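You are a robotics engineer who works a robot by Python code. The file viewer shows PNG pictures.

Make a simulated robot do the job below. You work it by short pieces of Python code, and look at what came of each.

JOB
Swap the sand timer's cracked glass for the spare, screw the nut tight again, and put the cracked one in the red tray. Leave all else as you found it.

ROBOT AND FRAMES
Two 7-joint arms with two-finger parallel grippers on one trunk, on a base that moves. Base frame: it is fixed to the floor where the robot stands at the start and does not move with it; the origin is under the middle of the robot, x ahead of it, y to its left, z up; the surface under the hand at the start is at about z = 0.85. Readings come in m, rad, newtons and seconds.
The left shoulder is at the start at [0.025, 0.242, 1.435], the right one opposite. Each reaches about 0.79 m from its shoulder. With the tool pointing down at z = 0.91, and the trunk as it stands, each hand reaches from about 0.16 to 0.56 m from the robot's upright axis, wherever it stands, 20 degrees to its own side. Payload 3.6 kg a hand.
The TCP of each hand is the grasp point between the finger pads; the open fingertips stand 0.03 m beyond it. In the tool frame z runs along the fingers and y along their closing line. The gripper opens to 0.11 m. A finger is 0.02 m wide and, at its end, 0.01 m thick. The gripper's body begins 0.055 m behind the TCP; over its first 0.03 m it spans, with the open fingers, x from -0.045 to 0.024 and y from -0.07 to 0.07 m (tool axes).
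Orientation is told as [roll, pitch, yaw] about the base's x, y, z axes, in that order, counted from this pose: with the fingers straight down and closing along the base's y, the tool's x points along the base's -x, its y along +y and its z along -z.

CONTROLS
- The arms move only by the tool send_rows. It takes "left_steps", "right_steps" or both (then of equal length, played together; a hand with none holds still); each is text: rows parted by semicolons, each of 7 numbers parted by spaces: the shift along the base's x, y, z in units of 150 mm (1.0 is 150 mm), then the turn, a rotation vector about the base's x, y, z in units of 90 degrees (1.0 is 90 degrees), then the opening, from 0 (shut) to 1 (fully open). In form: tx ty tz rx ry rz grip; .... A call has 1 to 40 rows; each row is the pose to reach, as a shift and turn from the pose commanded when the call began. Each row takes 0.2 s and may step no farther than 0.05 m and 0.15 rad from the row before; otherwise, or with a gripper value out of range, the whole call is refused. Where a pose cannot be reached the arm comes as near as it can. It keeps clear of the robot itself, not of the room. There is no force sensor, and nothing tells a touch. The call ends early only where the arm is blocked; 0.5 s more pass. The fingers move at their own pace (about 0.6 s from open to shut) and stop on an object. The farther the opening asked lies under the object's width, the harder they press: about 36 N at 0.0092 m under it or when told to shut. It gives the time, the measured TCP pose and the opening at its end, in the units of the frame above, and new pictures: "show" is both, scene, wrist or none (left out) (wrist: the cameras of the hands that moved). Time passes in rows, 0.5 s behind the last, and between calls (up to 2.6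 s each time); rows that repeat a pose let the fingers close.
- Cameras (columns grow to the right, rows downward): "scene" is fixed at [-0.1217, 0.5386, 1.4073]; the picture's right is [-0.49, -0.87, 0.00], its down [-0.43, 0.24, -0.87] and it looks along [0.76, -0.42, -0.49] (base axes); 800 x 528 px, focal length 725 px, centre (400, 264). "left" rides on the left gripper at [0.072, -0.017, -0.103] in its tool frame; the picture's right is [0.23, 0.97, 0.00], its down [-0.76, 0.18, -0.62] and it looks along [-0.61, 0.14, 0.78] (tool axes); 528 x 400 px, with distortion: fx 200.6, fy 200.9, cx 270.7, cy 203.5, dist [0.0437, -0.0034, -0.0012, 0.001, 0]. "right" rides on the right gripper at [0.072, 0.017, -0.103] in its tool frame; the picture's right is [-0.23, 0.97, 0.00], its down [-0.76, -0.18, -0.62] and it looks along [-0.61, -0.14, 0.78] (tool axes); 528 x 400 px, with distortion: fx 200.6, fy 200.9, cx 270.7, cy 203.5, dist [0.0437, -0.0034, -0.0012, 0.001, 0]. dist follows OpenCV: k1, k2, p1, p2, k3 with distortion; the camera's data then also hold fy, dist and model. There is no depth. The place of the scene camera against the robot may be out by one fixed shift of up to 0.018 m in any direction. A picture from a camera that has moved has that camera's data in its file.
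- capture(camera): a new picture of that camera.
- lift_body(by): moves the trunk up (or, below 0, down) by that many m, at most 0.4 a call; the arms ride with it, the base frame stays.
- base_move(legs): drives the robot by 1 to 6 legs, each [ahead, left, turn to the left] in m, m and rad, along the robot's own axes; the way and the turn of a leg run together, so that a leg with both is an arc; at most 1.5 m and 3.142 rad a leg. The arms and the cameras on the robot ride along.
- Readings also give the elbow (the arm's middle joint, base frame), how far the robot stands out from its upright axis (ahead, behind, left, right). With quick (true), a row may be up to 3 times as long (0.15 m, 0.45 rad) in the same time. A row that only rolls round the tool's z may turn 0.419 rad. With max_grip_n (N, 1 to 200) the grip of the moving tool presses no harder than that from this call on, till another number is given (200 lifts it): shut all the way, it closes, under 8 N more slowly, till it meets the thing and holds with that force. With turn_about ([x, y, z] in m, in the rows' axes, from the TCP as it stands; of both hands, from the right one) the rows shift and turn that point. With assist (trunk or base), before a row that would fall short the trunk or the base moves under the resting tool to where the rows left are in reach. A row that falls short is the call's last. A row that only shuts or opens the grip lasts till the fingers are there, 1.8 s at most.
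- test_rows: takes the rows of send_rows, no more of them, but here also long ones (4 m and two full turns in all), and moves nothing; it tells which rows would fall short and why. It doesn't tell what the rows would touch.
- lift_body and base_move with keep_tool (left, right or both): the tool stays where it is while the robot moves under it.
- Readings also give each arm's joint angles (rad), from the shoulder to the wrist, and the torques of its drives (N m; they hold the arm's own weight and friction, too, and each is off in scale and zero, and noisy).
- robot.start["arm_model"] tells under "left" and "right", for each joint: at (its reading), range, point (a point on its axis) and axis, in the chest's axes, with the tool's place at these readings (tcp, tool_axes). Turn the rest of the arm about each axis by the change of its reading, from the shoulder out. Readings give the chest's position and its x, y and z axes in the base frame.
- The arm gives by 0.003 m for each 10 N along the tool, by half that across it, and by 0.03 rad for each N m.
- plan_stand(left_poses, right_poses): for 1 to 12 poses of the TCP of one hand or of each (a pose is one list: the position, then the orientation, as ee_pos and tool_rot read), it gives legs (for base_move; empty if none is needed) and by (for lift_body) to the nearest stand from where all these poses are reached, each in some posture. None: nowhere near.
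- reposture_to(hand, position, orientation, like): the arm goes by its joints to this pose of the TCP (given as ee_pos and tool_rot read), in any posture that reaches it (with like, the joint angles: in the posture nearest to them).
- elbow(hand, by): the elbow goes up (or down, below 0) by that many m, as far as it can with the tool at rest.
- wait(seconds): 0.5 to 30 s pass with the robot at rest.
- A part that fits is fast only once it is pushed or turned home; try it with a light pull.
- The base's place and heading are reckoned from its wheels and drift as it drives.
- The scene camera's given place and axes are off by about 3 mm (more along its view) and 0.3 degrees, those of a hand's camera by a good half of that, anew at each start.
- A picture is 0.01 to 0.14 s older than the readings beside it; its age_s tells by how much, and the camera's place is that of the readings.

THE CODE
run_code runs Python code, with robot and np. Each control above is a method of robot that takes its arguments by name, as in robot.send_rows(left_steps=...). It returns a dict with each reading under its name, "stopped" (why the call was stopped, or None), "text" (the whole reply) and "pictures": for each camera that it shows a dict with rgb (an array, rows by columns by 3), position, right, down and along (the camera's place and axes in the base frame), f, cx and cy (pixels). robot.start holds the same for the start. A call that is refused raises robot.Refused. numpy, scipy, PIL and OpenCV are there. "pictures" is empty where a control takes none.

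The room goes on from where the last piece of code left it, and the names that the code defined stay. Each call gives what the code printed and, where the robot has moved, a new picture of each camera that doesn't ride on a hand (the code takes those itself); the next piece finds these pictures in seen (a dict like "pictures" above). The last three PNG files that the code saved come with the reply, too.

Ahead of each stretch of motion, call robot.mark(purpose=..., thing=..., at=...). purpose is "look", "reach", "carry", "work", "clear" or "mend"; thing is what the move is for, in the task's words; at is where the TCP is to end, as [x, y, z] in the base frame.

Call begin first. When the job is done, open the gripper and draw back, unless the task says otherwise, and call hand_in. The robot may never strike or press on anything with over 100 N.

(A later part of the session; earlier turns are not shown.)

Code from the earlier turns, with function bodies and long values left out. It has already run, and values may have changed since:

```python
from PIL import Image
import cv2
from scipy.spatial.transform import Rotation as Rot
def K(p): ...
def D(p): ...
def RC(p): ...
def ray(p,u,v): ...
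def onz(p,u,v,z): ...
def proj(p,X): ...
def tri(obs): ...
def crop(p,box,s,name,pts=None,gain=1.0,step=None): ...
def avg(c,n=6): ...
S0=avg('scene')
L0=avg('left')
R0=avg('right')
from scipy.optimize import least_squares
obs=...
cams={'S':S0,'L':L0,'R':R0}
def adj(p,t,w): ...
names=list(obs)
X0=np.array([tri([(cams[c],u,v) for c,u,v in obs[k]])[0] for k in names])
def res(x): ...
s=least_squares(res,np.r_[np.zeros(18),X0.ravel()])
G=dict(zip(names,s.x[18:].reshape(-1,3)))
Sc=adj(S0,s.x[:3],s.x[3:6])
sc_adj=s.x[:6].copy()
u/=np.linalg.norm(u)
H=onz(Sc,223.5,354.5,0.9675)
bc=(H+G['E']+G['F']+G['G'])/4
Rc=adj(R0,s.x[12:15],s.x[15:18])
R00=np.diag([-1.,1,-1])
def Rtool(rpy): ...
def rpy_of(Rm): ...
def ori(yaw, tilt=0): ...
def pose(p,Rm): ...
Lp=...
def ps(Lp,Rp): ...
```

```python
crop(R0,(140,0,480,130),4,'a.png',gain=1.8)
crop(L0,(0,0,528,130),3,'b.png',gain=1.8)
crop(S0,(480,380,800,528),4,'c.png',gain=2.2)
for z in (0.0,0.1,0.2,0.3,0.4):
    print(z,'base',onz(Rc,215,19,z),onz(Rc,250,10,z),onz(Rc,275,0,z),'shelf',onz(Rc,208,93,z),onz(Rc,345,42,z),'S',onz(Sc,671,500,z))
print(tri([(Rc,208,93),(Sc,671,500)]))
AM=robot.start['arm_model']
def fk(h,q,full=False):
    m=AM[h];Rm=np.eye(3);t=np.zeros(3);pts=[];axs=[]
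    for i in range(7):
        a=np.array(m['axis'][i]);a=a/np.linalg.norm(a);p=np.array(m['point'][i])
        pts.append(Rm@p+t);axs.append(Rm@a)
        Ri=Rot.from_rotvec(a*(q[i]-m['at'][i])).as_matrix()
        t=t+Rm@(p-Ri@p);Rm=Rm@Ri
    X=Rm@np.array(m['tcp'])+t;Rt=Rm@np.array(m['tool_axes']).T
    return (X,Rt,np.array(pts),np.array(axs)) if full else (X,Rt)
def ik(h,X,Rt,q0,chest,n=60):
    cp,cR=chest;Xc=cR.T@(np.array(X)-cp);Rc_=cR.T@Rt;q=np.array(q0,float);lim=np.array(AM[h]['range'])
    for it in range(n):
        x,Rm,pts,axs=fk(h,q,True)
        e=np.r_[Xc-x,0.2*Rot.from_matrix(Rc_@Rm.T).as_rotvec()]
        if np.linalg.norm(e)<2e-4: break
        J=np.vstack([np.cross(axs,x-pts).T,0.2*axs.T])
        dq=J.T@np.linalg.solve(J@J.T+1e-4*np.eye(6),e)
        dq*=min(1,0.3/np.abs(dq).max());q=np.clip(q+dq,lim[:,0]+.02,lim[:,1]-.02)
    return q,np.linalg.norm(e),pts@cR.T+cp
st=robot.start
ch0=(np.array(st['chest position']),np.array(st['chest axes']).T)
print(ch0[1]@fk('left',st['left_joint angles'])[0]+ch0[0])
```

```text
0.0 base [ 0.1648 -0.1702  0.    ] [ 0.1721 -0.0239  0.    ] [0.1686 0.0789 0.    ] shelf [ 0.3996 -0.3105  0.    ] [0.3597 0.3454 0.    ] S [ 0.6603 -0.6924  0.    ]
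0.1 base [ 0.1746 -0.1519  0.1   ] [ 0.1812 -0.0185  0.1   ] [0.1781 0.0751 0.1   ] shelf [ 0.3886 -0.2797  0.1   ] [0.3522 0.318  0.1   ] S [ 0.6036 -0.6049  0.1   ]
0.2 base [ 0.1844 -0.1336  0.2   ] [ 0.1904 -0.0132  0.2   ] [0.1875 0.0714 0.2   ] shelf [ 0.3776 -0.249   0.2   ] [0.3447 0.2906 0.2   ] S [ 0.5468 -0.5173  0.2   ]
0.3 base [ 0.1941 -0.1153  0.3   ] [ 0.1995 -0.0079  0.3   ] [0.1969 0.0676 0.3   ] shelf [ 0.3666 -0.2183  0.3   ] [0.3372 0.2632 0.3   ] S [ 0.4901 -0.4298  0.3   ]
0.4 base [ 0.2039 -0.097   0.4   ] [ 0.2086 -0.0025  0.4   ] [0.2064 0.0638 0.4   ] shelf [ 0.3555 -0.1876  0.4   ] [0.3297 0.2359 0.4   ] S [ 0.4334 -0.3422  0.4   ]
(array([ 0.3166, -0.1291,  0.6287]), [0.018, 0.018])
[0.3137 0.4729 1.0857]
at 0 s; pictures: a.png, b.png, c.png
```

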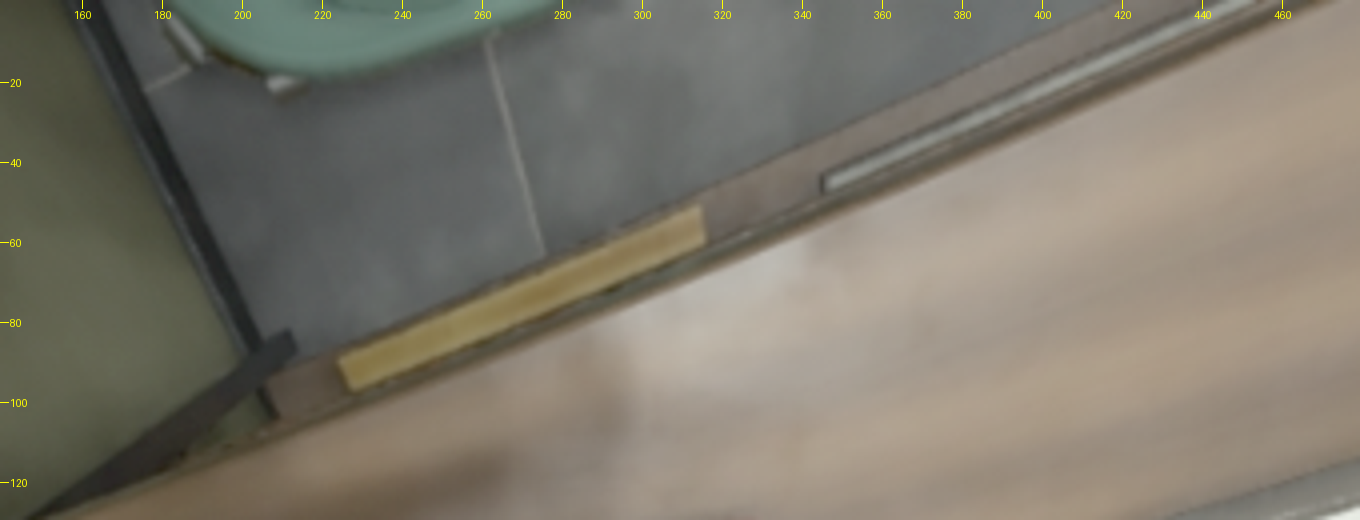

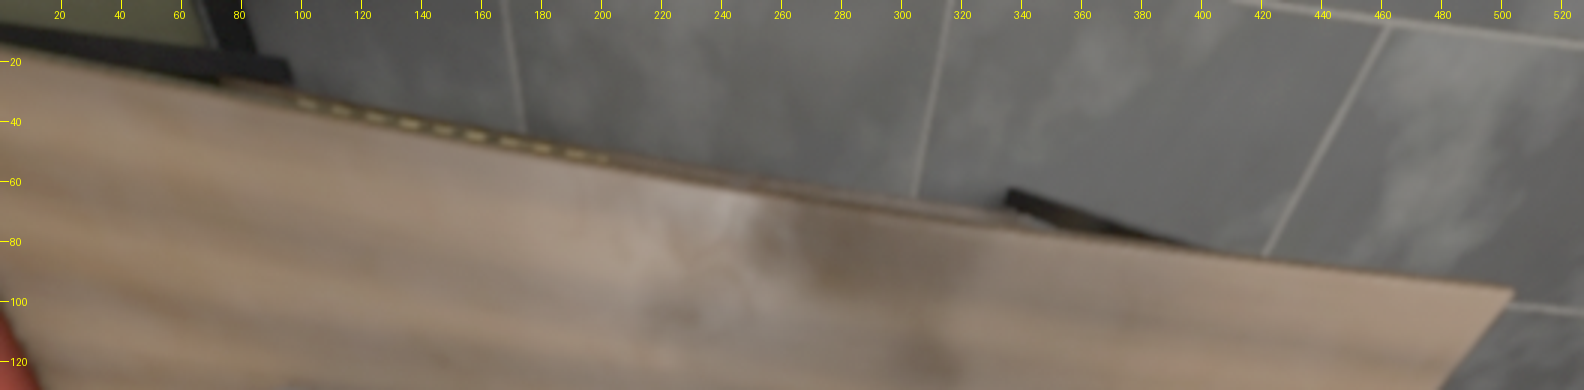

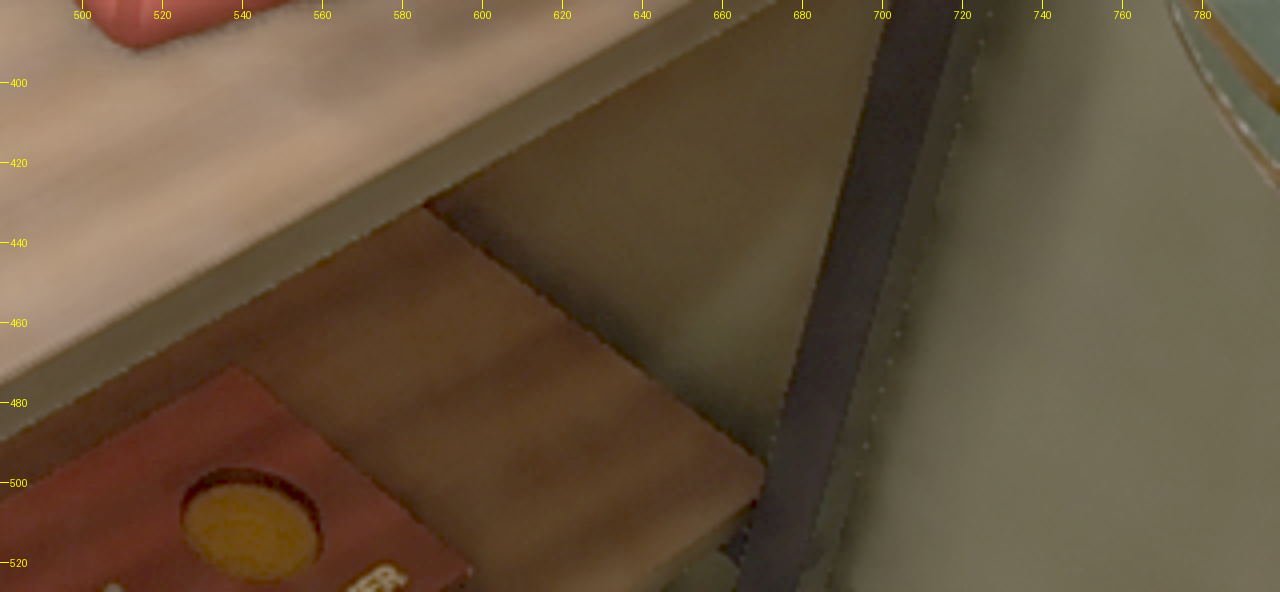

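```python
def chest_at(dx,dy,hd,dz):
    Rz=Rot.from_euler('z',hd,degrees=True).as_matrix()
    return (Rz@ch0[0]+[dx,dy,dz],Rz@ch0[1])
def flip(Rm): return Rm@np.diag([-1.,-1,1])
def track(h,q,chest,poses):
    out=[]
    X0,R0_=fk(h,q);X0=chest[1]@X0+chest[0];R0_=chest[1]@R0_
    for X,Rt in poses:
        rv=Rot.from_matrix(Rt@R0_.T).as_rotvec();n=max(2,int(np.linalg.norm(rv)/0.3),int(np.linalg.norm(X-X0)/0.08))
        for f in np.linspace(0,1,n+1)[1:]:
            q,e,pts=ik(h,X0+f*(X-X0),Rot.from_rotvec(f*rv).as_matrix()@R0_,q,chest,25)
        out.append((q,e,pts));X0,R0_=np.array(X),Rt
    return out
A_=np.array
def segdist(a,b,c,d):
    t=np.linspace(0,1,25)[:,None];return np.linalg.norm((a+t*(b-a))[:,None]-(c+t*(d-c))[None],axis=2).min()
for stand in [(0.06,0.15,0,-0.1),(0.06,0.2,0,-0.1),(0.06,0.2,4,-0.1),(0.06,0.2,4,-0.05),(0.06,0.25,4,-0.1),(0.06,0.2,4,-0.15),(0.06,0.15,4,-0.15)]:
    ch=chest_at(*stand)
    o=track('right',st['right_joint angles'],ch,[(A_([0.46,0.15,0.95]),ori(-84,0)),(A_([0.46,0.222,0.88]),flip(ori(96,55))),(A_([0.46,0.15,1.0]),ori(-50,0)),(A_([0.454,0.272,0.95]),ori(6,0)),(A_([0.435,0.017,0.88]),ori(6,0)),(A_([0.537,-0.133,0.95]),ori(6,0))])
    ol=track('left',st['left_joint angles'],ch,[(A_([0.4505,0.3054,0.995]),ori(6,0))])
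    pl=ol[0][2]
    print(stand,'err',[round(e,3) for q,e,p in o],'q4',[round(q[3],2) for q,e,p in o],'\n  hold q',o[1][0],'\n  left q',ol[0][0],'elbow',pl[3],'LOS',[round(segdist(Sc['position'],A_([0.45,0.29,0.95]),pl[i],pl[j]),3) for i,j in [(1,3),(3,5)]])
```

```text
(0.06, 0.15, 0, -0.1) err [np.float64(0.064), np.float64(0.0), np.float64(0.0), np.float64(0.0), np.float64(0.0), np.float64(0.0)] q4 [np.float64(1.45), np.float64(1.07), np.float64(1.55), np.float64(1.01), np.float64(1.64), np.float64(1.42)] 
  hold q [ 0.6559  0.1756 -1.1647  1.0692  1.9324 -0.95    2.0052] 
  left q [ 0.7066  0.538  -0.9403  1.868   1.7211 -2.2977  1.9407] elbow [0.2773 0.5313 1.1314] LOS [np.float64(0.069), np.float64(0.127)]
(0.06, 0.2, 0, -0.1) err [np.float64(0.058), np.float64(0.0), np.float64(0.0), np.float64(0.0), np.float64(0.0), np.float64(0.0)] q4 [np.float64(1.58), np.float64(1.16), np.float64(1.67), np.float64(1.24), np.float64(1.69), np.float64(1.38)] 
  hold q [ 0.6398  0.3065 -1.1544  1.1617  2.001  -0.9822  1.9739] 
  left q [ 0.7518  0.4094 -1.0073  1.8058  1.7111 -2.3277  2.0364] elbow [0.2959 0.5432 1.1273] LOS [np.float64(0.08), np.float64(0.136)]
(0.06, 0.2, 4, -0.1) err [np.float64(0.069), np.float64(0.0), np.float64(0.0), np.float64(0.0), np.float64(0.0), np.float64(0.0)] q4 [np.float64(1.65), np.float64(1.25), np.float64(1.75), np.float64(1.33), np.float64(1.75), np.float64(1.46)] 
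  hold q [ 0.6212  0.4007 -1.1677  1.2487  2.0001 -0.9037  1.988 ] 
  left q [ 0.7769  0.3261 -1.0275  1.7343  1.693  -2.3334  1.9839] elbow [0.2832 0.5343 1.1269] LOS [np.float64(0.069), np.float64(0.129)]
(0.06, 0.2, 4, -0.05) err [np.float64(0.041), np.float64(0.0), np.float64(0.0), np.float64(0.0), np.float64(0.0), np.float64(0.0)] q4 [np.float64(1.53), np.float64(0.99), np.float64(1.65), np.float64(1.19), np.float64(1.59), np.float64(1.33)] 
  hold q [ 0.4396  0.1894 -0.7665  0.9918  1.8215 -1.1521  1.8516] 
  left q [ 0.6563  0.2845 -0.981   1.6378  1.4695 -2.2092  1.7979] elbow [0.2598 0.5207 1.1504] LOS [np.float64(0.092), np.float64(0.121)]
(0.06, 0.25, 4, -0.1) err [np.float64(0.056), np.float64(0.0), np.float64(0.0), np.float64(0.0), np.float64(0.0), np.float64(0.0)] q4 [np.float64(1.74), np.float64(1.3), np.float64(1.84), np.float64(1.49), np.float64(1.77), np.float64(1.39)] 
  hold q [ 0.5839  0.5109 -1.118   1.2995  2.0745 -0.9623  1.9302] 
  left q [ 0.8036  0.192  -1.0728  1.6445  1.6627 -2.3391  2.0409] elbow [0.2962 0.5432 1.1267] LOS [np.float64(0.079), np.float64(0.136)]
(0.06, 0.2, 4, -0.15) err [np.float64(0.048), np.float64(0.0), np.float64(0.0), np.float64(0.0), np.float64(0.0), np.float64(0.0)] q4 [np.float64(1.75), np.float64(1.44), np.float64(1.81), np.float64(1.43), np.float64(1.88), np.float64(1.56)] 
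  hold q [ 0.9815  0.5217 -1.6617  1.4424  2.2877 -0.5853  1.9368] 
  left q [ 0.9242  0.3627 -1.0821  1.8038  1.9101 -2.4059  2.1426] elbow [0.3077 0.5464 1.1121] LOS [np.float64(0.036), np.float64(0.137)]
(0.06, 0.15, 4, -0.15) err [np.float64(0.023), np.float64(0.0), np.float64(0.0), np.float64(0.0), np.float64(0.0), np.float64(0.0)] q4 [np.float64(1.63), np.float64(1.36), np.float64(1.7), np.float64(1.22), np.float64(1.84), np.float64(1.6)] 
  hold q [ 1.0132  0.3849 -1.7076  1.3648  2.2557 -0.5273  1.9949] 
  left q [ 0.8867  0.493  -1.0201  1.866   1.9231 -2.394   2.0539] elbow [0.2884 0.5342 1.1134] LOS [np.float64(0.034), np.float64(0.126)]
at 0 s; pictures: none, as the robot has not moved
```

```python
def brief(r):
    print('stopped:',r.get('stopped'),'t',r.get('time'))
    for h in ('left','right'):
        print(h,A_(r[h+'_ee_pos']),'rot',np.degrees(r[h+'_tool_rot']).round(1),'w',r[h+'_width'],'q',A_(r[h+'_joint angles']).round(2),'tq',A_(r[h+'_joint torques']))
robot.mark(purpose='reach',thing='sand timer',at=[0.45,0.305,1.03])
r=robot.base_move(legs=[[0.06,0.18,0.0]],keep_tool='both')
print(r['text'])
if not r['stopped']:
    r=robot.lift_body(by=-0.07,keep_tool='both')
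    print(r['text'])
last=r
S1=avg('scene');L1=avg('left');R1=avg('right')
print(S1['position'],S1['along'])
Image.fromarray(np.hstack([L1['rgb'],R1['rgb']])).save('a.png')
```

```text
time: 4.3
left_ee_pos: [0.3131, 0.4754, 1.0849]
left_tool_rot: [-0.001, 0.001, -0.001]
left_width: 0.1102
left_joint angles: [0.171, 1.14, -0.658, 2.36, 1.548, -1.902, 1.583]
left_joint torques: [4.8, 6.53, 5.54, 2.32, 0.05, 0.21, 0.06]
left_elbow: [0.1324, 0.6995, 1.2933]
right_ee_pos: [0.3475, 0.0212, 1.0273]
right_tool_rot: [-0.001, -0.001, -0.002]
right_width: 0.1099
right_joint angles: [0.908, 0.761, -1.588, 2.098, 1.41, -1.695, 1.913]
right_joint torques: [10.26, 1.73, 4.76, 3.66, 0.1, -0.18, -0.01]
right_elbow: [0.276, -0.2542, 1.2817]
trunk travel left (down, up): [-0.549, 0.214]
robot x, y, heading: [0.0613, 0.1796, 0.001]
stands out: [0.343, 0.304, 0.593, 0.497]
chest position: [0.0668, 0.184, 1.4357]
chest axes: [[0.9999, -0.0013, -0.0154], [0.0013, 1.0, -0.0007], [0.0154, 0.0006, 0.9999]]
time: 6.1
left_ee_pos: [0.3141, 0.476, 1.0857]
left_tool_rot: [-0.001, 0.001, -0.001]
left_width: 0.1102
left_joint angles: [0.347, 1.25, -0.618, 2.505, 1.836, -2.025, 1.74]
left_joint torques: [4.95, 6.23, 5.48, 1.01, -0.08, 0.12, 0.07]
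left_elbow: [0.1511, 0.7167, 1.2676]
right_ee_pos: [0.3475, 0.021, 1.0277]
right_tool_rot: [-0.001, -0.003, -0.002]
right_width: 0.1099
right_joint angles: [1.072, 0.801, -1.562, 2.276, 1.63, -1.85, 2.072]
right_joint torques: [9.63, 1.53, 4.71, 2.97, -0.06, 0.09, -0.1]
right_elbow: [0.3013, -0.264, 1.2421]
trunk travel left (down, up): [-0.479, 0.284]
robot x, y, heading: [0.0613, 0.1795, 0.001]
stands out: [0.346, 0.304, 0.604, 0.507]
chest position: [0.0733, 0.1819, 1.3658]
chest axes: [[0.9994, -0.0014, -0.0351], [0.0014, 1.0, -0.0001], [0.0351, 0.0, 0.9994]]
[-0.1217  0.5386  1.4073] [ 0.761  -0.4231 -0.4918]
at 6 s; pictures: scene, a.png
```

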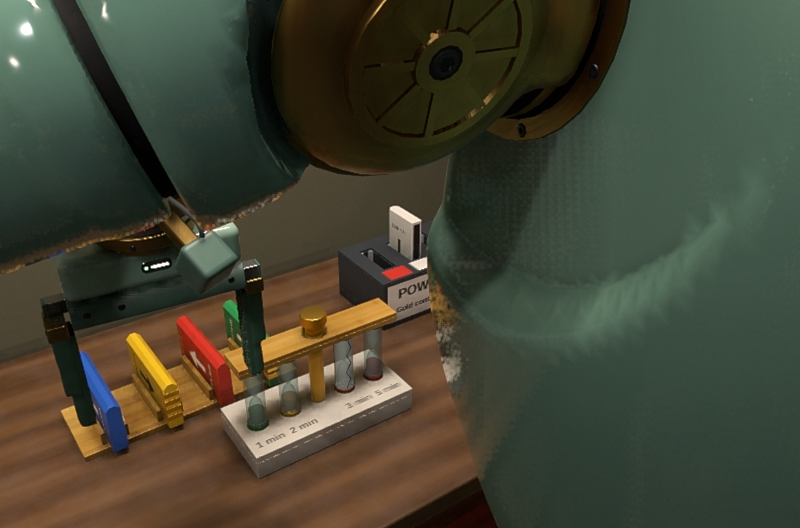

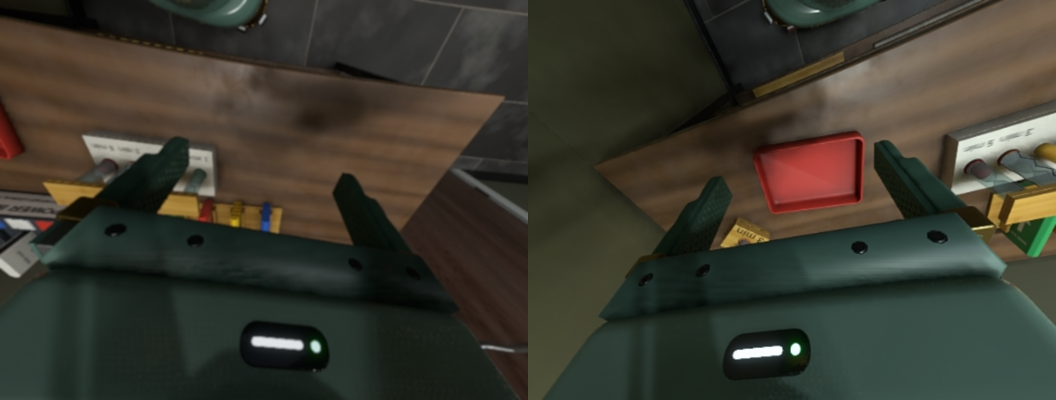

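```python
def flow(p0,p1,pts,w=21):
    g0=cv2.cvtColor(p0['rgb'],cv2.COLOR_RGB2GRAY).astype(np.float32);g1=cv2.cvtColor(p1['rgb'],cv2.COLOR_RGB2GRAY).astype(np.float32)
    out=[]
    for u,v in pts:
        t=cv2.getRectSubPix(g0,(w,w),(float(u),float(v)));big=cv2.getRectSubPix(g1,(w+12,w+12),(float(u),float(v)))
        m=cv2.matchTemplate(big,t,cv2.TM_CCOEFF_NORMED);j,i=np.unravel_index(m.argmax(),m.shape)
        j=min(max(j,1),11);i=min(max(i,1),11)
        di=(m[j,i-1]-m[j,i+1])/(2*(m[j,i-1]-2*m[j,i]+m[j,i+1]));dj=(m[j-1,i]-m[j+1,i])/(2*(m[j-1,i]-2*m[j,i]+m[j+1,i]))
        out.append((u+i-6+di,v+j-6+dj))
    return out
for p0,p1,pts in [(L0,L1,[(80.5,133.8,.88),(211,151,.88),(41,181.5,.9675),(503,97,.85)]),(R0,R1,[(430.5,140.5,.88),(447,165,.88),(487,199,.9675),(228,152,.872),(332,136,.872),(245,210,.872)])]:
    f=flow(p0,p1,[p[:2] for p in pts])
    for (u,v,z),(a,b) in zip(pts,f): print(round(a-u,2),round(b-v,2),onz(p1,a,b,z)-onz(p0,u,v,z))
print(flow(S0,S1,[(313,315),(256,458),(145,265),(52,325)]),)
print(L1['position']-L0['position'],R1['position']-R0['position'])
```

```text
0.57 0.35 [0.0031 0.0014 0.    ]
0.22 0.04 [0.0024 0.0021 0.    ]
0.85 0.21 [0.0033 0.0013 0.    ]
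0.33 -0.3 [0.0014 0.0022 0.    ]
-0.34 0.05 [0.001  0.0029 0.    ]
-0.35 -0.04 [0.0013 0.0031 0.    ]
-0.78 0.17 [0.0021 0.0035 0.    ]
0.67 0.8 [0.0017 0.0015 0.    ]
-0.11 0.48 [0.0012 0.002  0.    ]
0.33 0.11 [0.0016 0.0014 0.    ]
[(np.float64(312.9788522385061), np.float64(314.98972755577415)), (np.float64(256.0551860369742), np.float64(458.0173323247582)), (np.float64(145.28192165493965), np.float64(264.8459605872631)), (np.float64(54.596129685640335), np.float64(324.0287064947188))]
[0.0016 0.0025 0.0009] [-0.0006  0.0014  0.002 ]
at 6 s; pictures: none, as the robot has not moved
```

```python
from scipy.interpolate import PchipInterpolator
CMD={h:[A_(last[h+'_ee_pos']),Rtool(last[h+'_tool_rot']),1.0] for h in ('left','right')}
def path(h,wps,n=None,vmax=0.04,wmax=0.14,ease=True):
    """wps: list of (pos,R,grip); smooth path from the commanded pose; returns list of (pos,R,grip)"""
    W=[tuple(CMD[h])]+[(A_(p,float),R_,g) for p,R_,g in wps]
    rvs=[Rot.from_matrix(b[1]@a[1].T).as_rotvec() for a,b in zip(W,W[1:])]
    L=[max(np.linalg.norm(b[0]-a[0])/vmax,np.linalg.norm(rv)/wmax,0.3) for a,b,rv in zip(W,W[1:],rvs)]
    T=np.r_[0,np.cumsum(L)]
    f=PchipInterpolator(T,np.array([w[0] for w in W]))
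    def at(t):
        i=min(np.searchsorted(T,t,side='right')-1,len(L)-1);a=(t-T[i])/L[i]
        return (f(t),Rot.from_rotvec(a*rvs[i]).as_matrix()@W[i][1],float(W[i][2]+a*(W[i+1][2]-W[i][2])))
    N=n or max(1,int(np.ceil(T[-1])))
    while True:
        wt=np.ones(N)
        if ease and N>=4: wt[0]=0.55;wt[-1]=0.4;wt[-2]=0.8
        out=[at(t) for t in np.cumsum(wt)/wt.sum()*T[-1]]
        pr=[W[0]]+out
        if n or all(np.linalg.norm(b[0]-a[0])<min(0.048,vmax*1.2) and Rot.from_matrix(b[1]@a[1].T).magnitude()<wmax*1.05 for a,b in zip(pr,pr[1:])): return out
        N+=1
def rows(h,ps):
    p0,R0_,_=CMD[h]
    return '; '.join(' '.join('%.5f'%x for x in list((p-p0)/0.15)+list(Rot.from_matrix(R_@R0_.T).as_rotvec()/(np.pi/2))+[min(1,max(0,g))]) for p,R_,g in ps)
def mk(left,right):
    kw={}
    if left and right:
        n=max(len(left),len(right));left=left+[left[-1]]*(n-len(left));right=right+[right[-1]]*(n-len(right))
    if left: kw['left_steps']=rows('left',left)
    if right: kw['right_steps']=rows('right',right)
    return kw
def test(left=None,right=None):
    print(len(left or []),len(right or []),robot.test_rows(**mk(left,right))['text'])
def go(left=None,right=None,quiet=False,**k):
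    global last
    r=robot.send_rows(**mk(left,right),**k);last=r
    for h,p in (('left',left),('right',right)):
        if p:
            CMD[h]=[A_(p[-1][0]),p[-1][1],p[-1][2]]
            e=A_(r[h+'_ee_pos'])-CMD[h][0];er=Rot.from_matrix(Rtool(r[h+'_tool_rot'])@CMD[h][1].T).as_rotvec()
            print(h,'pos',A_(r[h+'_ee_pos']),'err mm',(e*1000).round(1),'rot err deg',np.degrees(er).round(2),'w',r[h+'_width'],'\n   q',A_(r[h+'_joint angles']).round(2),'tq',A_(r[h+'_joint torques']))
    if r['stopped']: print('STOPPED',r['text'])
    return r
OFF=A_([0.002,0.002,0])
Sc=adj(S1,sc_adj[:3]+OFF,sc_adj[3:6])
U=A_([-0.1058,0.9944,0]);V=A_([0.9944,0.1058,0])
Rh=flip(ori(96,55));zh=Rh[:,2]
hold=A_([0.4619,0.2213,0.883])
pre=hold-0.06*zh+[0,0,0.005]
pl=path('left',[([0.435,0.345,1.06],ori(-75),0.5)])
pr=path('right',[(pre,Rh,1.0)])
pl=path('left',[([0.435,0.345,1.06],ori(-75),0.5)],n=len(pr))
test(pl,pr)
def chest_now(): return (A_(last['chest position']),A_(last['chest axes']).T)
for (q,e,p),x in zip(track('right',last['right_joint angles'],chest_now(),[x[:2] for x in pr]),pr): print(q.round(2),round(e,4),x[0],p[3],p[5])
```

```text
13 13 every row is in reach
[ 1.06  0.78 -1.54  2.23  1.65 -1.81  2.08] 0.0001 [0.3531 0.0281 1.0228] [ 0.2992 -0.2599  1.2404] [0.3592 0.0219 1.2127]
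[ 1.03  0.76 -1.5   2.13  1.68 -1.72  2.07] 0.0 [0.3633 0.041  1.0138] [ 0.3    -0.2542  1.233 ] [0.3805 0.0221 1.2021]
[ 1.    0.73 -1.47  2.04  1.71 -1.64  2.07] 0.0 [0.3734 0.0539 1.0049] [ 0.3002 -0.2481  1.2249] [0.4001 0.0213 1.1902]
[ 0.97  0.71 -1.43  1.95  1.75 -1.57  2.06] 0.0 [0.3836 0.0667 0.9959] [ 0.2999 -0.2416  1.2161] [0.4179 0.0198 1.1768]
[ 0.93  0.68 -1.4   1.87  1.78 -1.49  2.06] 0.0 [0.3938 0.0796 0.9869] [ 0.299  -0.2346  1.2067] [0.4336 0.0177 1.1621]
[ 0.9   0.65 -1.37  1.78  1.81 -1.42  2.05] 0.0 [0.404  0.0925 0.978 ] [ 0.2975 -0.2269  1.1969] [0.4473 0.0156 1.1462]
[ 0.86  0.62 -1.33  1.69  1.85 -1.35  2.04] 0.0 [0.4141 0.1054 0.969 ] [ 0.2955 -0.2185  1.1867] [0.4587 0.0136 1.1293]
[ 0.82  0.59 -1.3   1.61  1.88 -1.28  2.04] 0.0 [0.4243 0.1183 0.96  ] [ 0.293  -0.2093  1.1762] [0.4679 0.0121 1.1115]
[ 0.78  0.55 -1.27  1.52  1.92 -1.21  2.03] 0.0 [0.4345 0.1312 0.9511] [ 0.2899 -0.1991  1.1655] [0.4748 0.0114 1.093 ]
[ 0.74  0.51 -1.23  1.44  1.95 -1.15  2.02] 0.0 [0.4447 0.1441 0.9421] [ 0.2862 -0.1879  1.1547] [0.4797 0.0118 1.074 ]
[ 0.71  0.46 -1.19  1.36  1.99 -1.08  2.01] 0.0 [0.4548 0.157  0.9332] [ 0.2821 -0.1753  1.1439] [0.4825 0.0135 1.0547]
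[ 0.68  0.42 -1.16  1.29  2.02 -1.03  2.  ] 0.0 [0.463  0.1673 0.926 ] [ 0.2784 -0.1643  1.1355] [0.4834 0.016  1.0392]
[ 0.66  0.4  -1.15  1.26  2.04 -1.01  1.99] 0.0001 [0.467  0.1724 0.9224] [ 0.2765 -0.1584  1.1314] [0.4833 0.0176 1.0314]
at 6 s; pictures: scene
```

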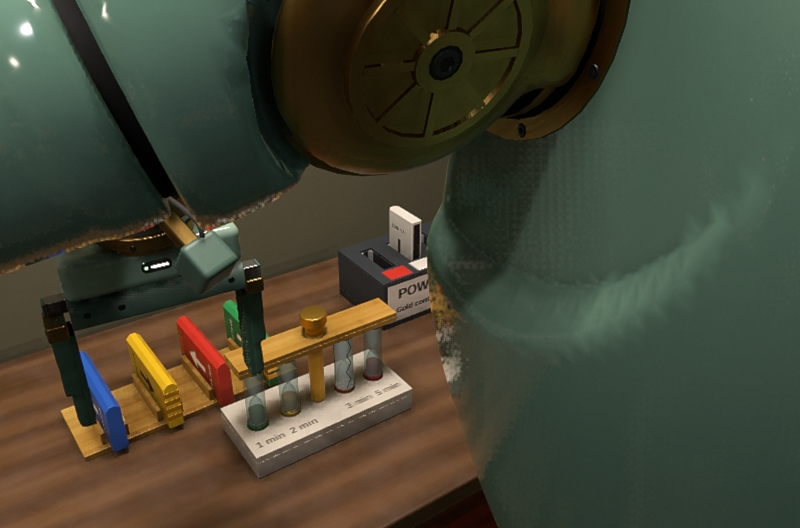

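```python
robot.mark(purpose='reach',thing='sand timer base (right hand) and nut (left hand)',at=[0.4525,0.3075,1.003])
r=go(pl,pr)
S2=avg('scene');L2=avg('left');R2=avg('right')
nut=A_([0.4525,0.3075,0.991])
print(proj(L2,[nut,nut-[0,0,0.0235]]))
crop(L2,(130,40,410,260),5,'a.png',pts=proj(L2,[nut]+[G[k]+OFF for k in 'ABCDEFG']+[H+OFF]),gain=1.2)
crop(R2,(120,20,420,260),4,'b.png',pts=proj(R2,[G[k]+OFF for k in ['A','D','Ab']]),gain=1.2)
```

```text
left pos [0.4356 0.3442 1.0583] err mm [ 0.6 -0.8 -1.7] rot err deg [-0.25  0.05 -0.  ] w 0.0549 
   q [ 0.72  0.58 -0.89  2.02  1.92 -2.48  0.73] tq [10.4   0.57  6.18  2.17 -0.03  0.13  0.11]
right pos [0.4674 0.1712 0.9233] err mm [ 0.4 -1.2  0.9] rot err deg [ 0.11  0.11 -0.08] w 0.1099 
   q [ 0.67  0.41 -1.16  1.26  2.05 -1.    1.99] tq [12.5   0.73  4.58  4.88  0.51  0.34  0.01]
[[268.6374 188.107 ]
 [268.836  176.0233]]
at 10 s; pictures: scene, a.png, b.png
```

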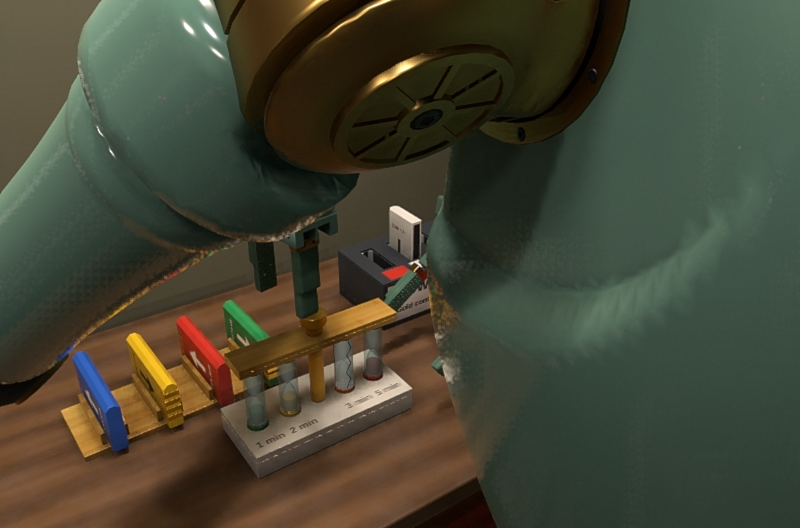

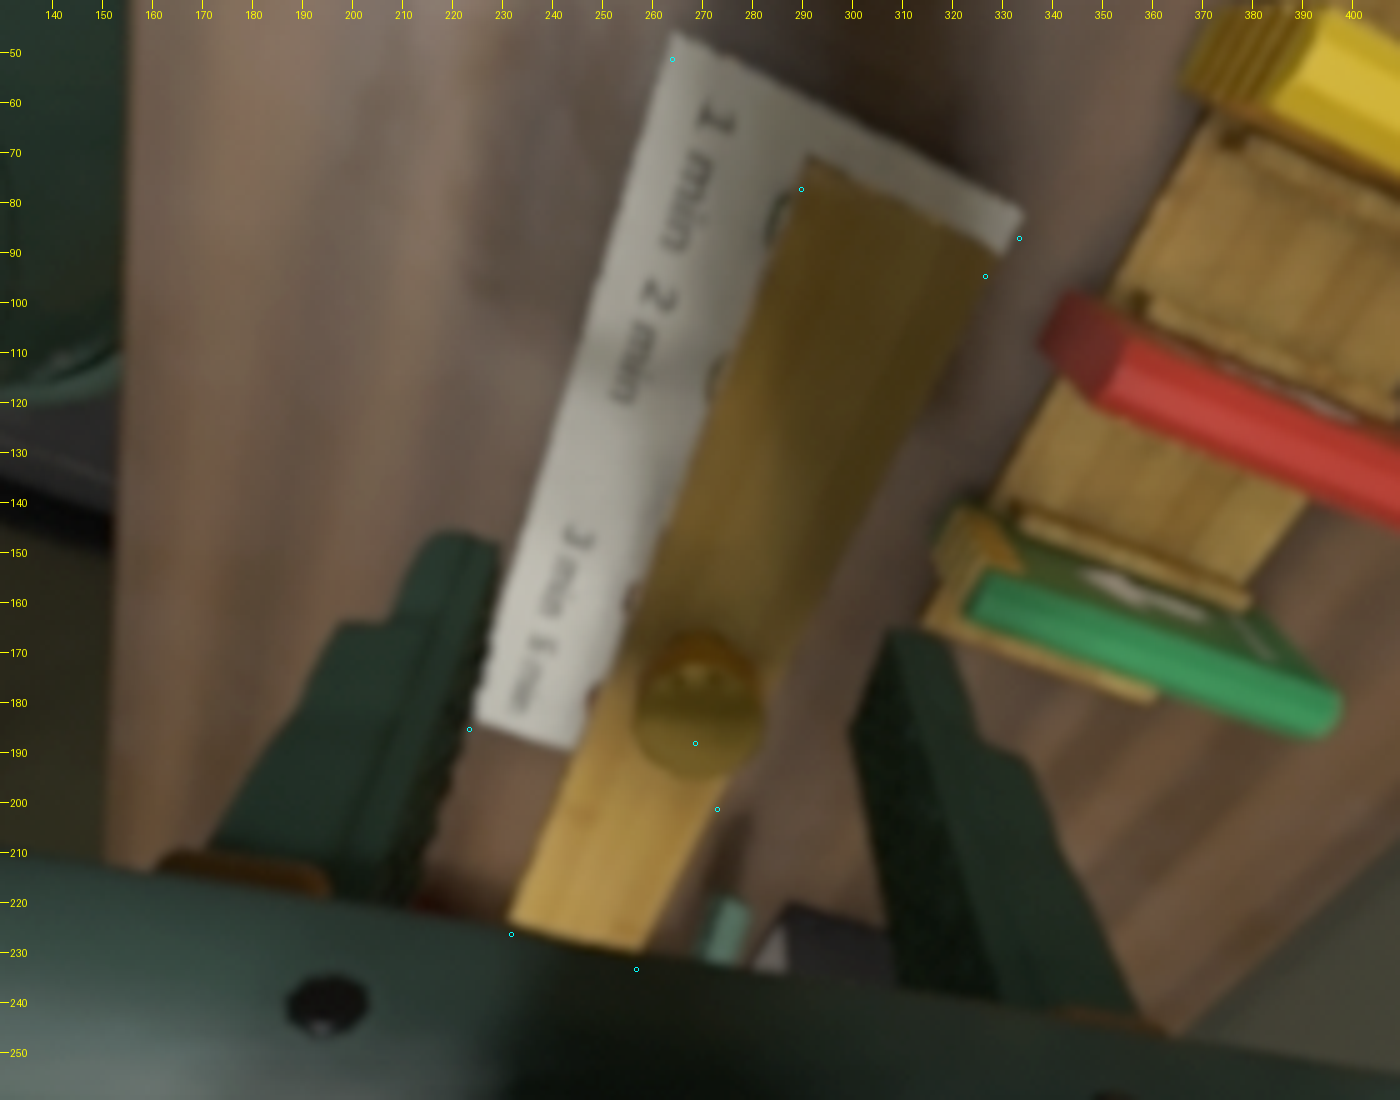

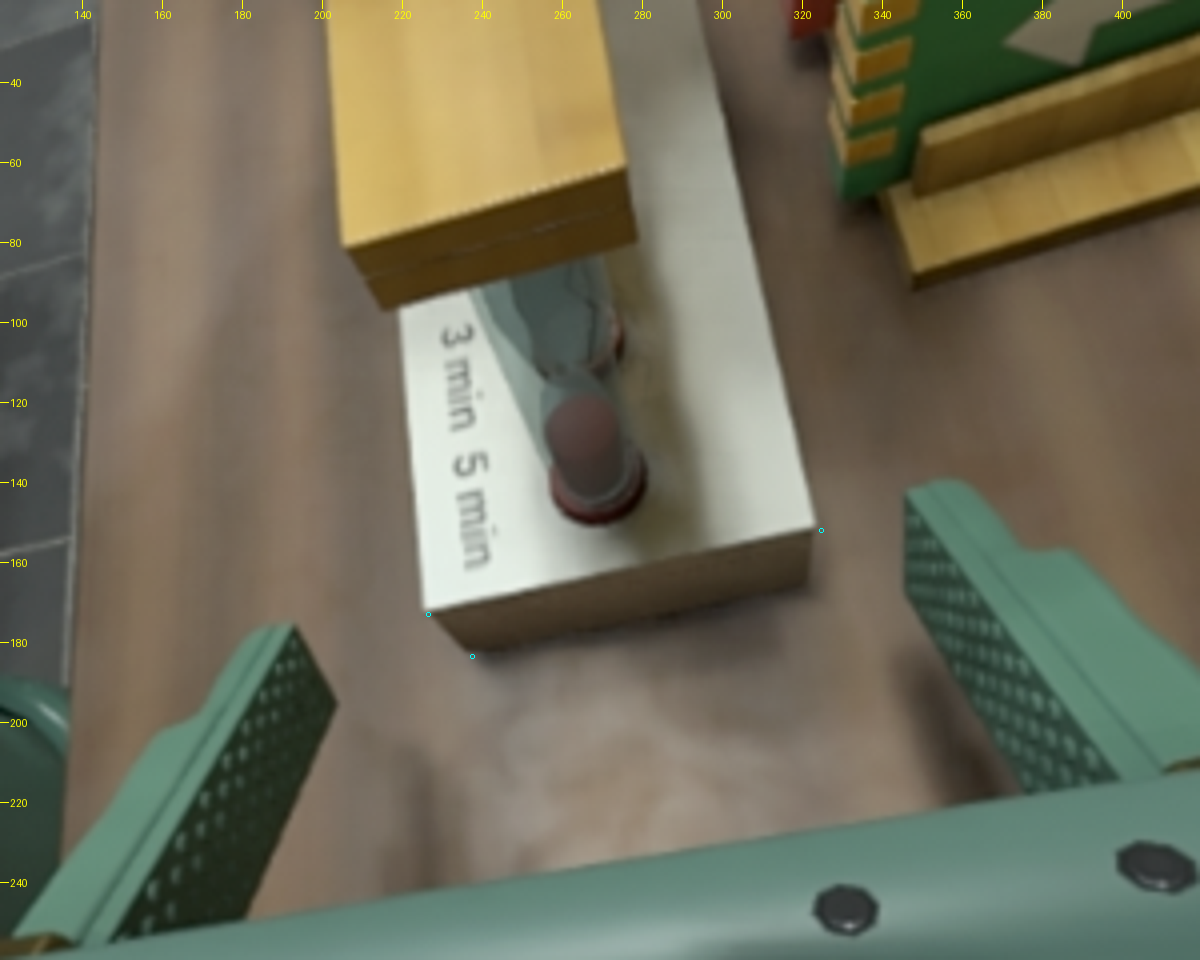

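```python
VIEWS={'S0':(S0,'S',0),'L0':(L0,'L',0),'R0':(R0,'R',0),'L2':(L2,'L',1),'R2':(R2,'R',1),'L1':(L1,'L',1),'R1':(R1,'R',1)}
OB={k:[(c+'0',u,v) for c,u,v in o] for k,o in obs.items()}
OB['H']=[('S0',223.5,354.5)]
for k,(u,v) in dict(A=(224.3,183.5),B=(264.3,45.5),C=(334.5,82),E=(230.8,223.7),G=(291.3,70.3),H=(330,90)).items(): OB[k].append(('L2',u,v))
for k,(u,v) in dict(A=(225.5,172),D=(323.5,151),Ab=(236.5,183),E=(205,81),F=(275.7,61)).items(): OB[k].append(('R2',u,v))
for k in list(OB):
    for c,u,v in list(OB[k]):
        if c in('L0','R0') and k in 'ABEC':
            a,b=flow(VIEWS[c][0],VIEWS[c[0]+'1'][0],[(u,v)])[0];OB[k].append((c[0]+'1',a,b))
OB['N']=[('S0',312.5,312.7),('L2',269.3,183.5)]
def bundle(VIEWS,OB,G0,extra=None,verbose=True):
    vn=list(VIEWS);pn=list(OB);nv=len(vn)
    def cam(x,vname,p=None,c=None,ep=1):
        if p is None: p,c,ep=VIEWS[vname]
        i='SLR'.index(c);M=RC(p).T if c!='S' else np.eye(3)
        q=adj(p,M@x[6*i:6*i+3],M@x[6*i+3:6*i+6])
        if c!='S':
            if vname is not None:
                j=21+6*vn.index(vname);q=adj(q,x[j:j+3],x[j+3:j+6])
            if ep==0:
                Rz=Rot.from_rotvec([0,0,x[20]]).as_matrix();c0=A_([0.45,0.3,0])
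                q=adj(q,Rz@(q['position']-c0)+c0-q['position']+[x[18],x[19],0],A_([0,0,x[20]]))
        return q
    def res(x):
        cs={v:cam(x,v) for v in vn};g=dict(zip(pn,x[21+6*nv:].reshape(-1,3)));r=[]
        for v in vn:
            ks=[(k,a,b) for k in pn for c,a,b in OB[k] if c==v]
            if ks: r+=list(((proj(cs[v],[g[k] for k,a,b in ks])-[[a,b] for k,a,b in ks])/0.5).ravel())
        r+=list(x[:3]/0.012)+list(x[3:6]/0.004)
        for i in (1,2): r+=list(x[6*i:6*i+3]/0.0015)+list(x[6*i+3:6*i+6]/0.003)
        r+=list(x[18:20]/0.005)+[x[20]/0.005]
        for j in range(nv): r+=list(x[21+6*j:24+6*j]/0.001)+list(x[24+6*j:27+6*j]/0.003)
        r+=[(g[a][2]-g[b][2])/0.0003 for a,b in ['AB','AC','AD','EF','EG','EH',('Ab','k1b'),('k1','k2')]]
        r+=list((g['A']-g['Ab'])[:2]/0.0005)+list((g['A']-g['B']-g['D']+g['C'])[:2]/0.0005)+list((g['E']-g['G']-g['F']+g['H'])[:2]/0.0005)
        if extra: r+=extra(g)
        return r
    s=least_squares(res,np.r_[np.zeros(21+6*nv),np.ravel([G0[k] for k in pn])],loss='soft_l1',f_scale=2,x_scale=0.001)
    g=dict(zip(pn,s.x[21+6*nv:].reshape(-1,3)))
    if verbose:
        print('cost',s.cost,'\n',s.x[:18].reshape(3,6),'odo',s.x[18:21])
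        for j,v in enumerate(vn): print(v,s.x[21+6*j:27+6*j])
        for k in pn: print(k,g[k],[(c,list((proj(cam(s.x,c),g[k])[0]-[a,b]).round(1).tolist())) for c,a,b in OB[k]])
    return g,s.x,cam
G0={k:v+OFF for k,v in G.items()};G0['H']=H+OFF;G0['N']=nut
g,xb,cam=bundle(VIEWS,OB,G0)
print('bar centre',(g['E']+g['F']+g['G']+g['H'])/4)
crop(L2,(245,155,295,205),18,'a.png',gain=1.5,step=5)
```

```text
cost 18.567909847386524 
 [[-0.0083 -0.004  -0.011  -0.0049  0.0014 -0.0012]
 [ 0.0008  0.0009  0.001  -0.0005  0.0017  0.0007]
 [ 0.001  -0.0002  0.      0.0007  0.0004  0.0013]] odo [ 0.0014  0.0031 -0.0002]
S0 [ 0.  0. -0.  0.  0.  0.]
L0 [-0.0001  0.0002  0.0001  0.0003 -0.0001  0.0008]
R0 [ 0.0001 -0.0001  0.0001  0.0009  0.0005 -0.0009]
L2 [ 0.     -0.0012  0.     -0.0013  0.0002 -0.0006]
R2 [ 0.0003  0.0002  0.0001  0.0005 -0.0002  0.    ]
L1 [-0.0005  0.0006 -0.0002  0.0021  0.0012  0.0003]
R1 [ 0.0002  0.0002 -0.0001  0.0002 -0.0005 -0.    ]
A [0.4184 0.2106 0.8796] [('S0', [-0.0, -0.2]), ('L0', [0.1, 0.3]), ('R0', [0.0, 0.1]), ('L2', [-0.9, -0.5]), ('R2', [-0.0, 0.1]), ('L1', [0.2, 0.2]), ('R1', [0.1, 0.3])]
B [0.3986 0.3989 0.8797] [('S0', [0.1, -0.1]), ('L0', [0.2, -0.2]), ('L2', [0.1, 0.1]), ('L1', [0.3, -0.1])]
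C [0.4877 0.4082 0.8797] [('S0', [0.1, 0.1]), ('L0', [0.0, -0.3]), ('L2', [0.2, 0.3]), ('L1', [0.1, -0.2])]
D [0.5075 0.2198 0.8796] [('S0', [-0.2, 0.1]), ('R0', [-0.0, 0.3]), ('R2', [-0.1, 0.0])]
E [0.4451 0.2165 0.9671] [('S0', [-0.0, 0.1]), ('L0', [-0.2, -0.1]), ('R0', [0.3, 0.2]), ('L2', [1.1, -0.0]), ('R2', [0.0, 0.2]), ('L1', [-0.2, -0.2]), ('R1', [-0.0, -0.2])]
F [0.4806 0.2199 0.9672] [('S0', [0.1, 0.5]), ('R0', [-0.2, -0.1]), ('R2', [0.1, -0.2])]
G [0.425  0.3988 0.9671] [('S0', [-0.1, 0.2]), ('L0', [-0.1, 0.2]), ('L2', [-0.0, 0.0])]
Ab [0.4186 0.2111 0.8512] [('S0', [0.6, -0.1]), ('R0', [-0.2, -0.3]), ('R2', [0.0, -0.2])]
k1 [ 0.4918 -0.1259  0.8763] [('S0', [0.1, 0.5]), ('R0', [0.0, 0.5])]
k2 [ 0.5362 -0.1772  0.8763] [('S0', [0.2, -0.4]), ('R0', [0.3, -0.2])]
k1b [ 0.495  -0.1289  0.8512] [('S0', [-0.3, -0.4]), ('R0', [-0.3, -0.5])]
H [0.4606 0.4024 0.967 ] [('S0', [-0.0, -0.7]), ('L2', [-0.3, -0.2])]
N [0.4523 0.3098 0.9906] [('S0', [-0.3, 0.3]), ('L2', [-0.2, 0.4])]
bar centre [0.4528 0.3094 0.9671]
at 10 s; pictures: a.png
```

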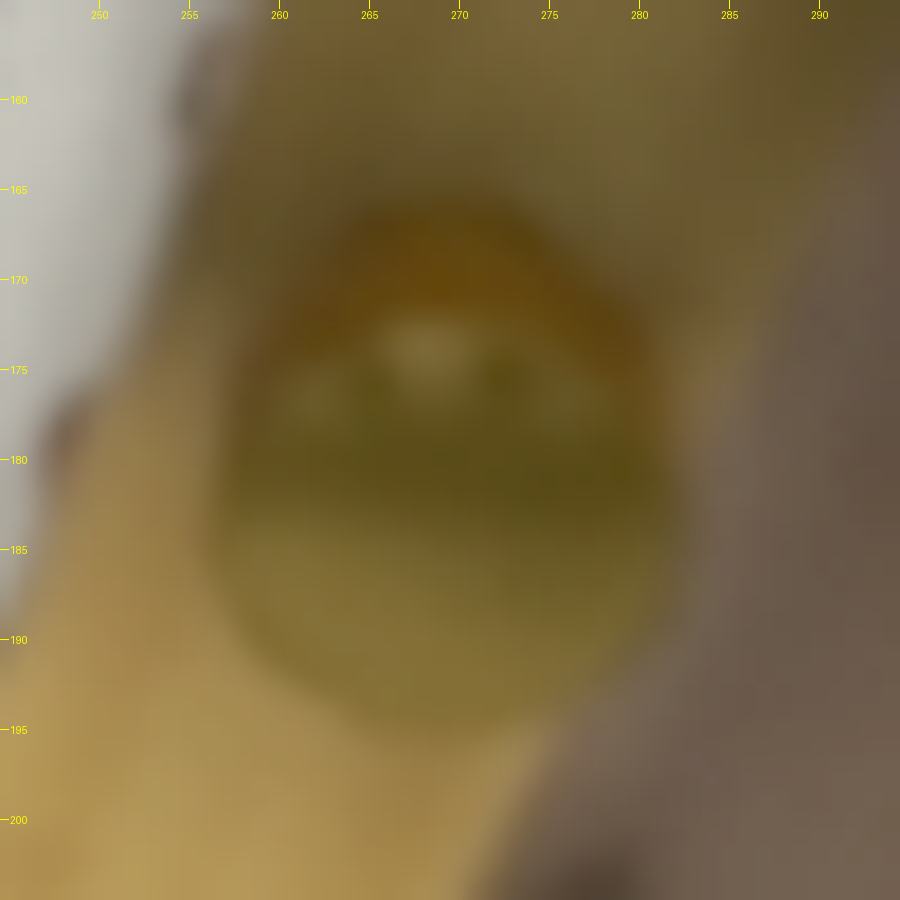

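```python
nut=A_([0.4526,0.3097,0.9906])
hold=A_([0.4621,0.223,0.8825])
pr=path('right',[(hold,Rh,1.0)],vmax=0.015)
pr=pr+[pr[-1]]*2+[(hold,Rh,g_) for g_ in (0.93,0.86,0.8,0.74,0.7,0.7)]
pl=path('left',[([0.448,0.32,1.047],ori(-145),0.5),([nut[0],nut[1],1.035],ori(-215),0.5)])
test(pl,pr)
r=go(pl,pr)
S3=avg('scene');L3=avg('left');R3=avg('right')
L3c=cam(xb,None,L3,'L');R3c=cam(xb,None,R3,'R')
crop(L3,(130,40,410,260),5,'a.png',pts=proj(L3c,[nut]+[g[k] for k in 'ABCDEFGH']),gain=1.3)
crop(R3,(100,0,440,260),4,'b.png',pts=proj(R3c,[g[k] for k in ['A','D','Ab','E','F']]),gain=1.2)
print(flow(S0,S3,[(313,315),(256,458),(224,355),(396,311)]))
```

```text
18 13 every row is in reach
left pos [0.4528 0.3091 1.0345] err mm [ 0.2 -0.6 -0.5] rot err deg [ 0.02  0.33 -0.16] w 0.0549 
   q [ 0.71  0.44 -0.91  1.87  1.79 -2.46 -1.77] tq [11.62 -0.15  5.73  2.69 -0.03  0.13  0.12]
right pos [0.4639 0.2212 0.8807] err mm [ 1.8 -1.8 -1.8] rot err deg [ 0.05  0.1  -0.08] w 0.0899 
   q [ 0.64  0.22 -1.16  1.02  2.02 -0.96  1.87] tq [14.25 -2.29  4.88  5.7   1.    0.55 -0.1 ]
[(np.float64(311.1705460548401), np.float64(315.9507773928344)), (np.float64(255.99099516961724), np.float64(458.19417683780193)), (np.float32(217.3727), np.float64(352.17022451758385)), (np.float64(394.6706830561161), np.float64(311.66519314050674))]
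at 14 s; pictures: scene, a.png, b.png
```

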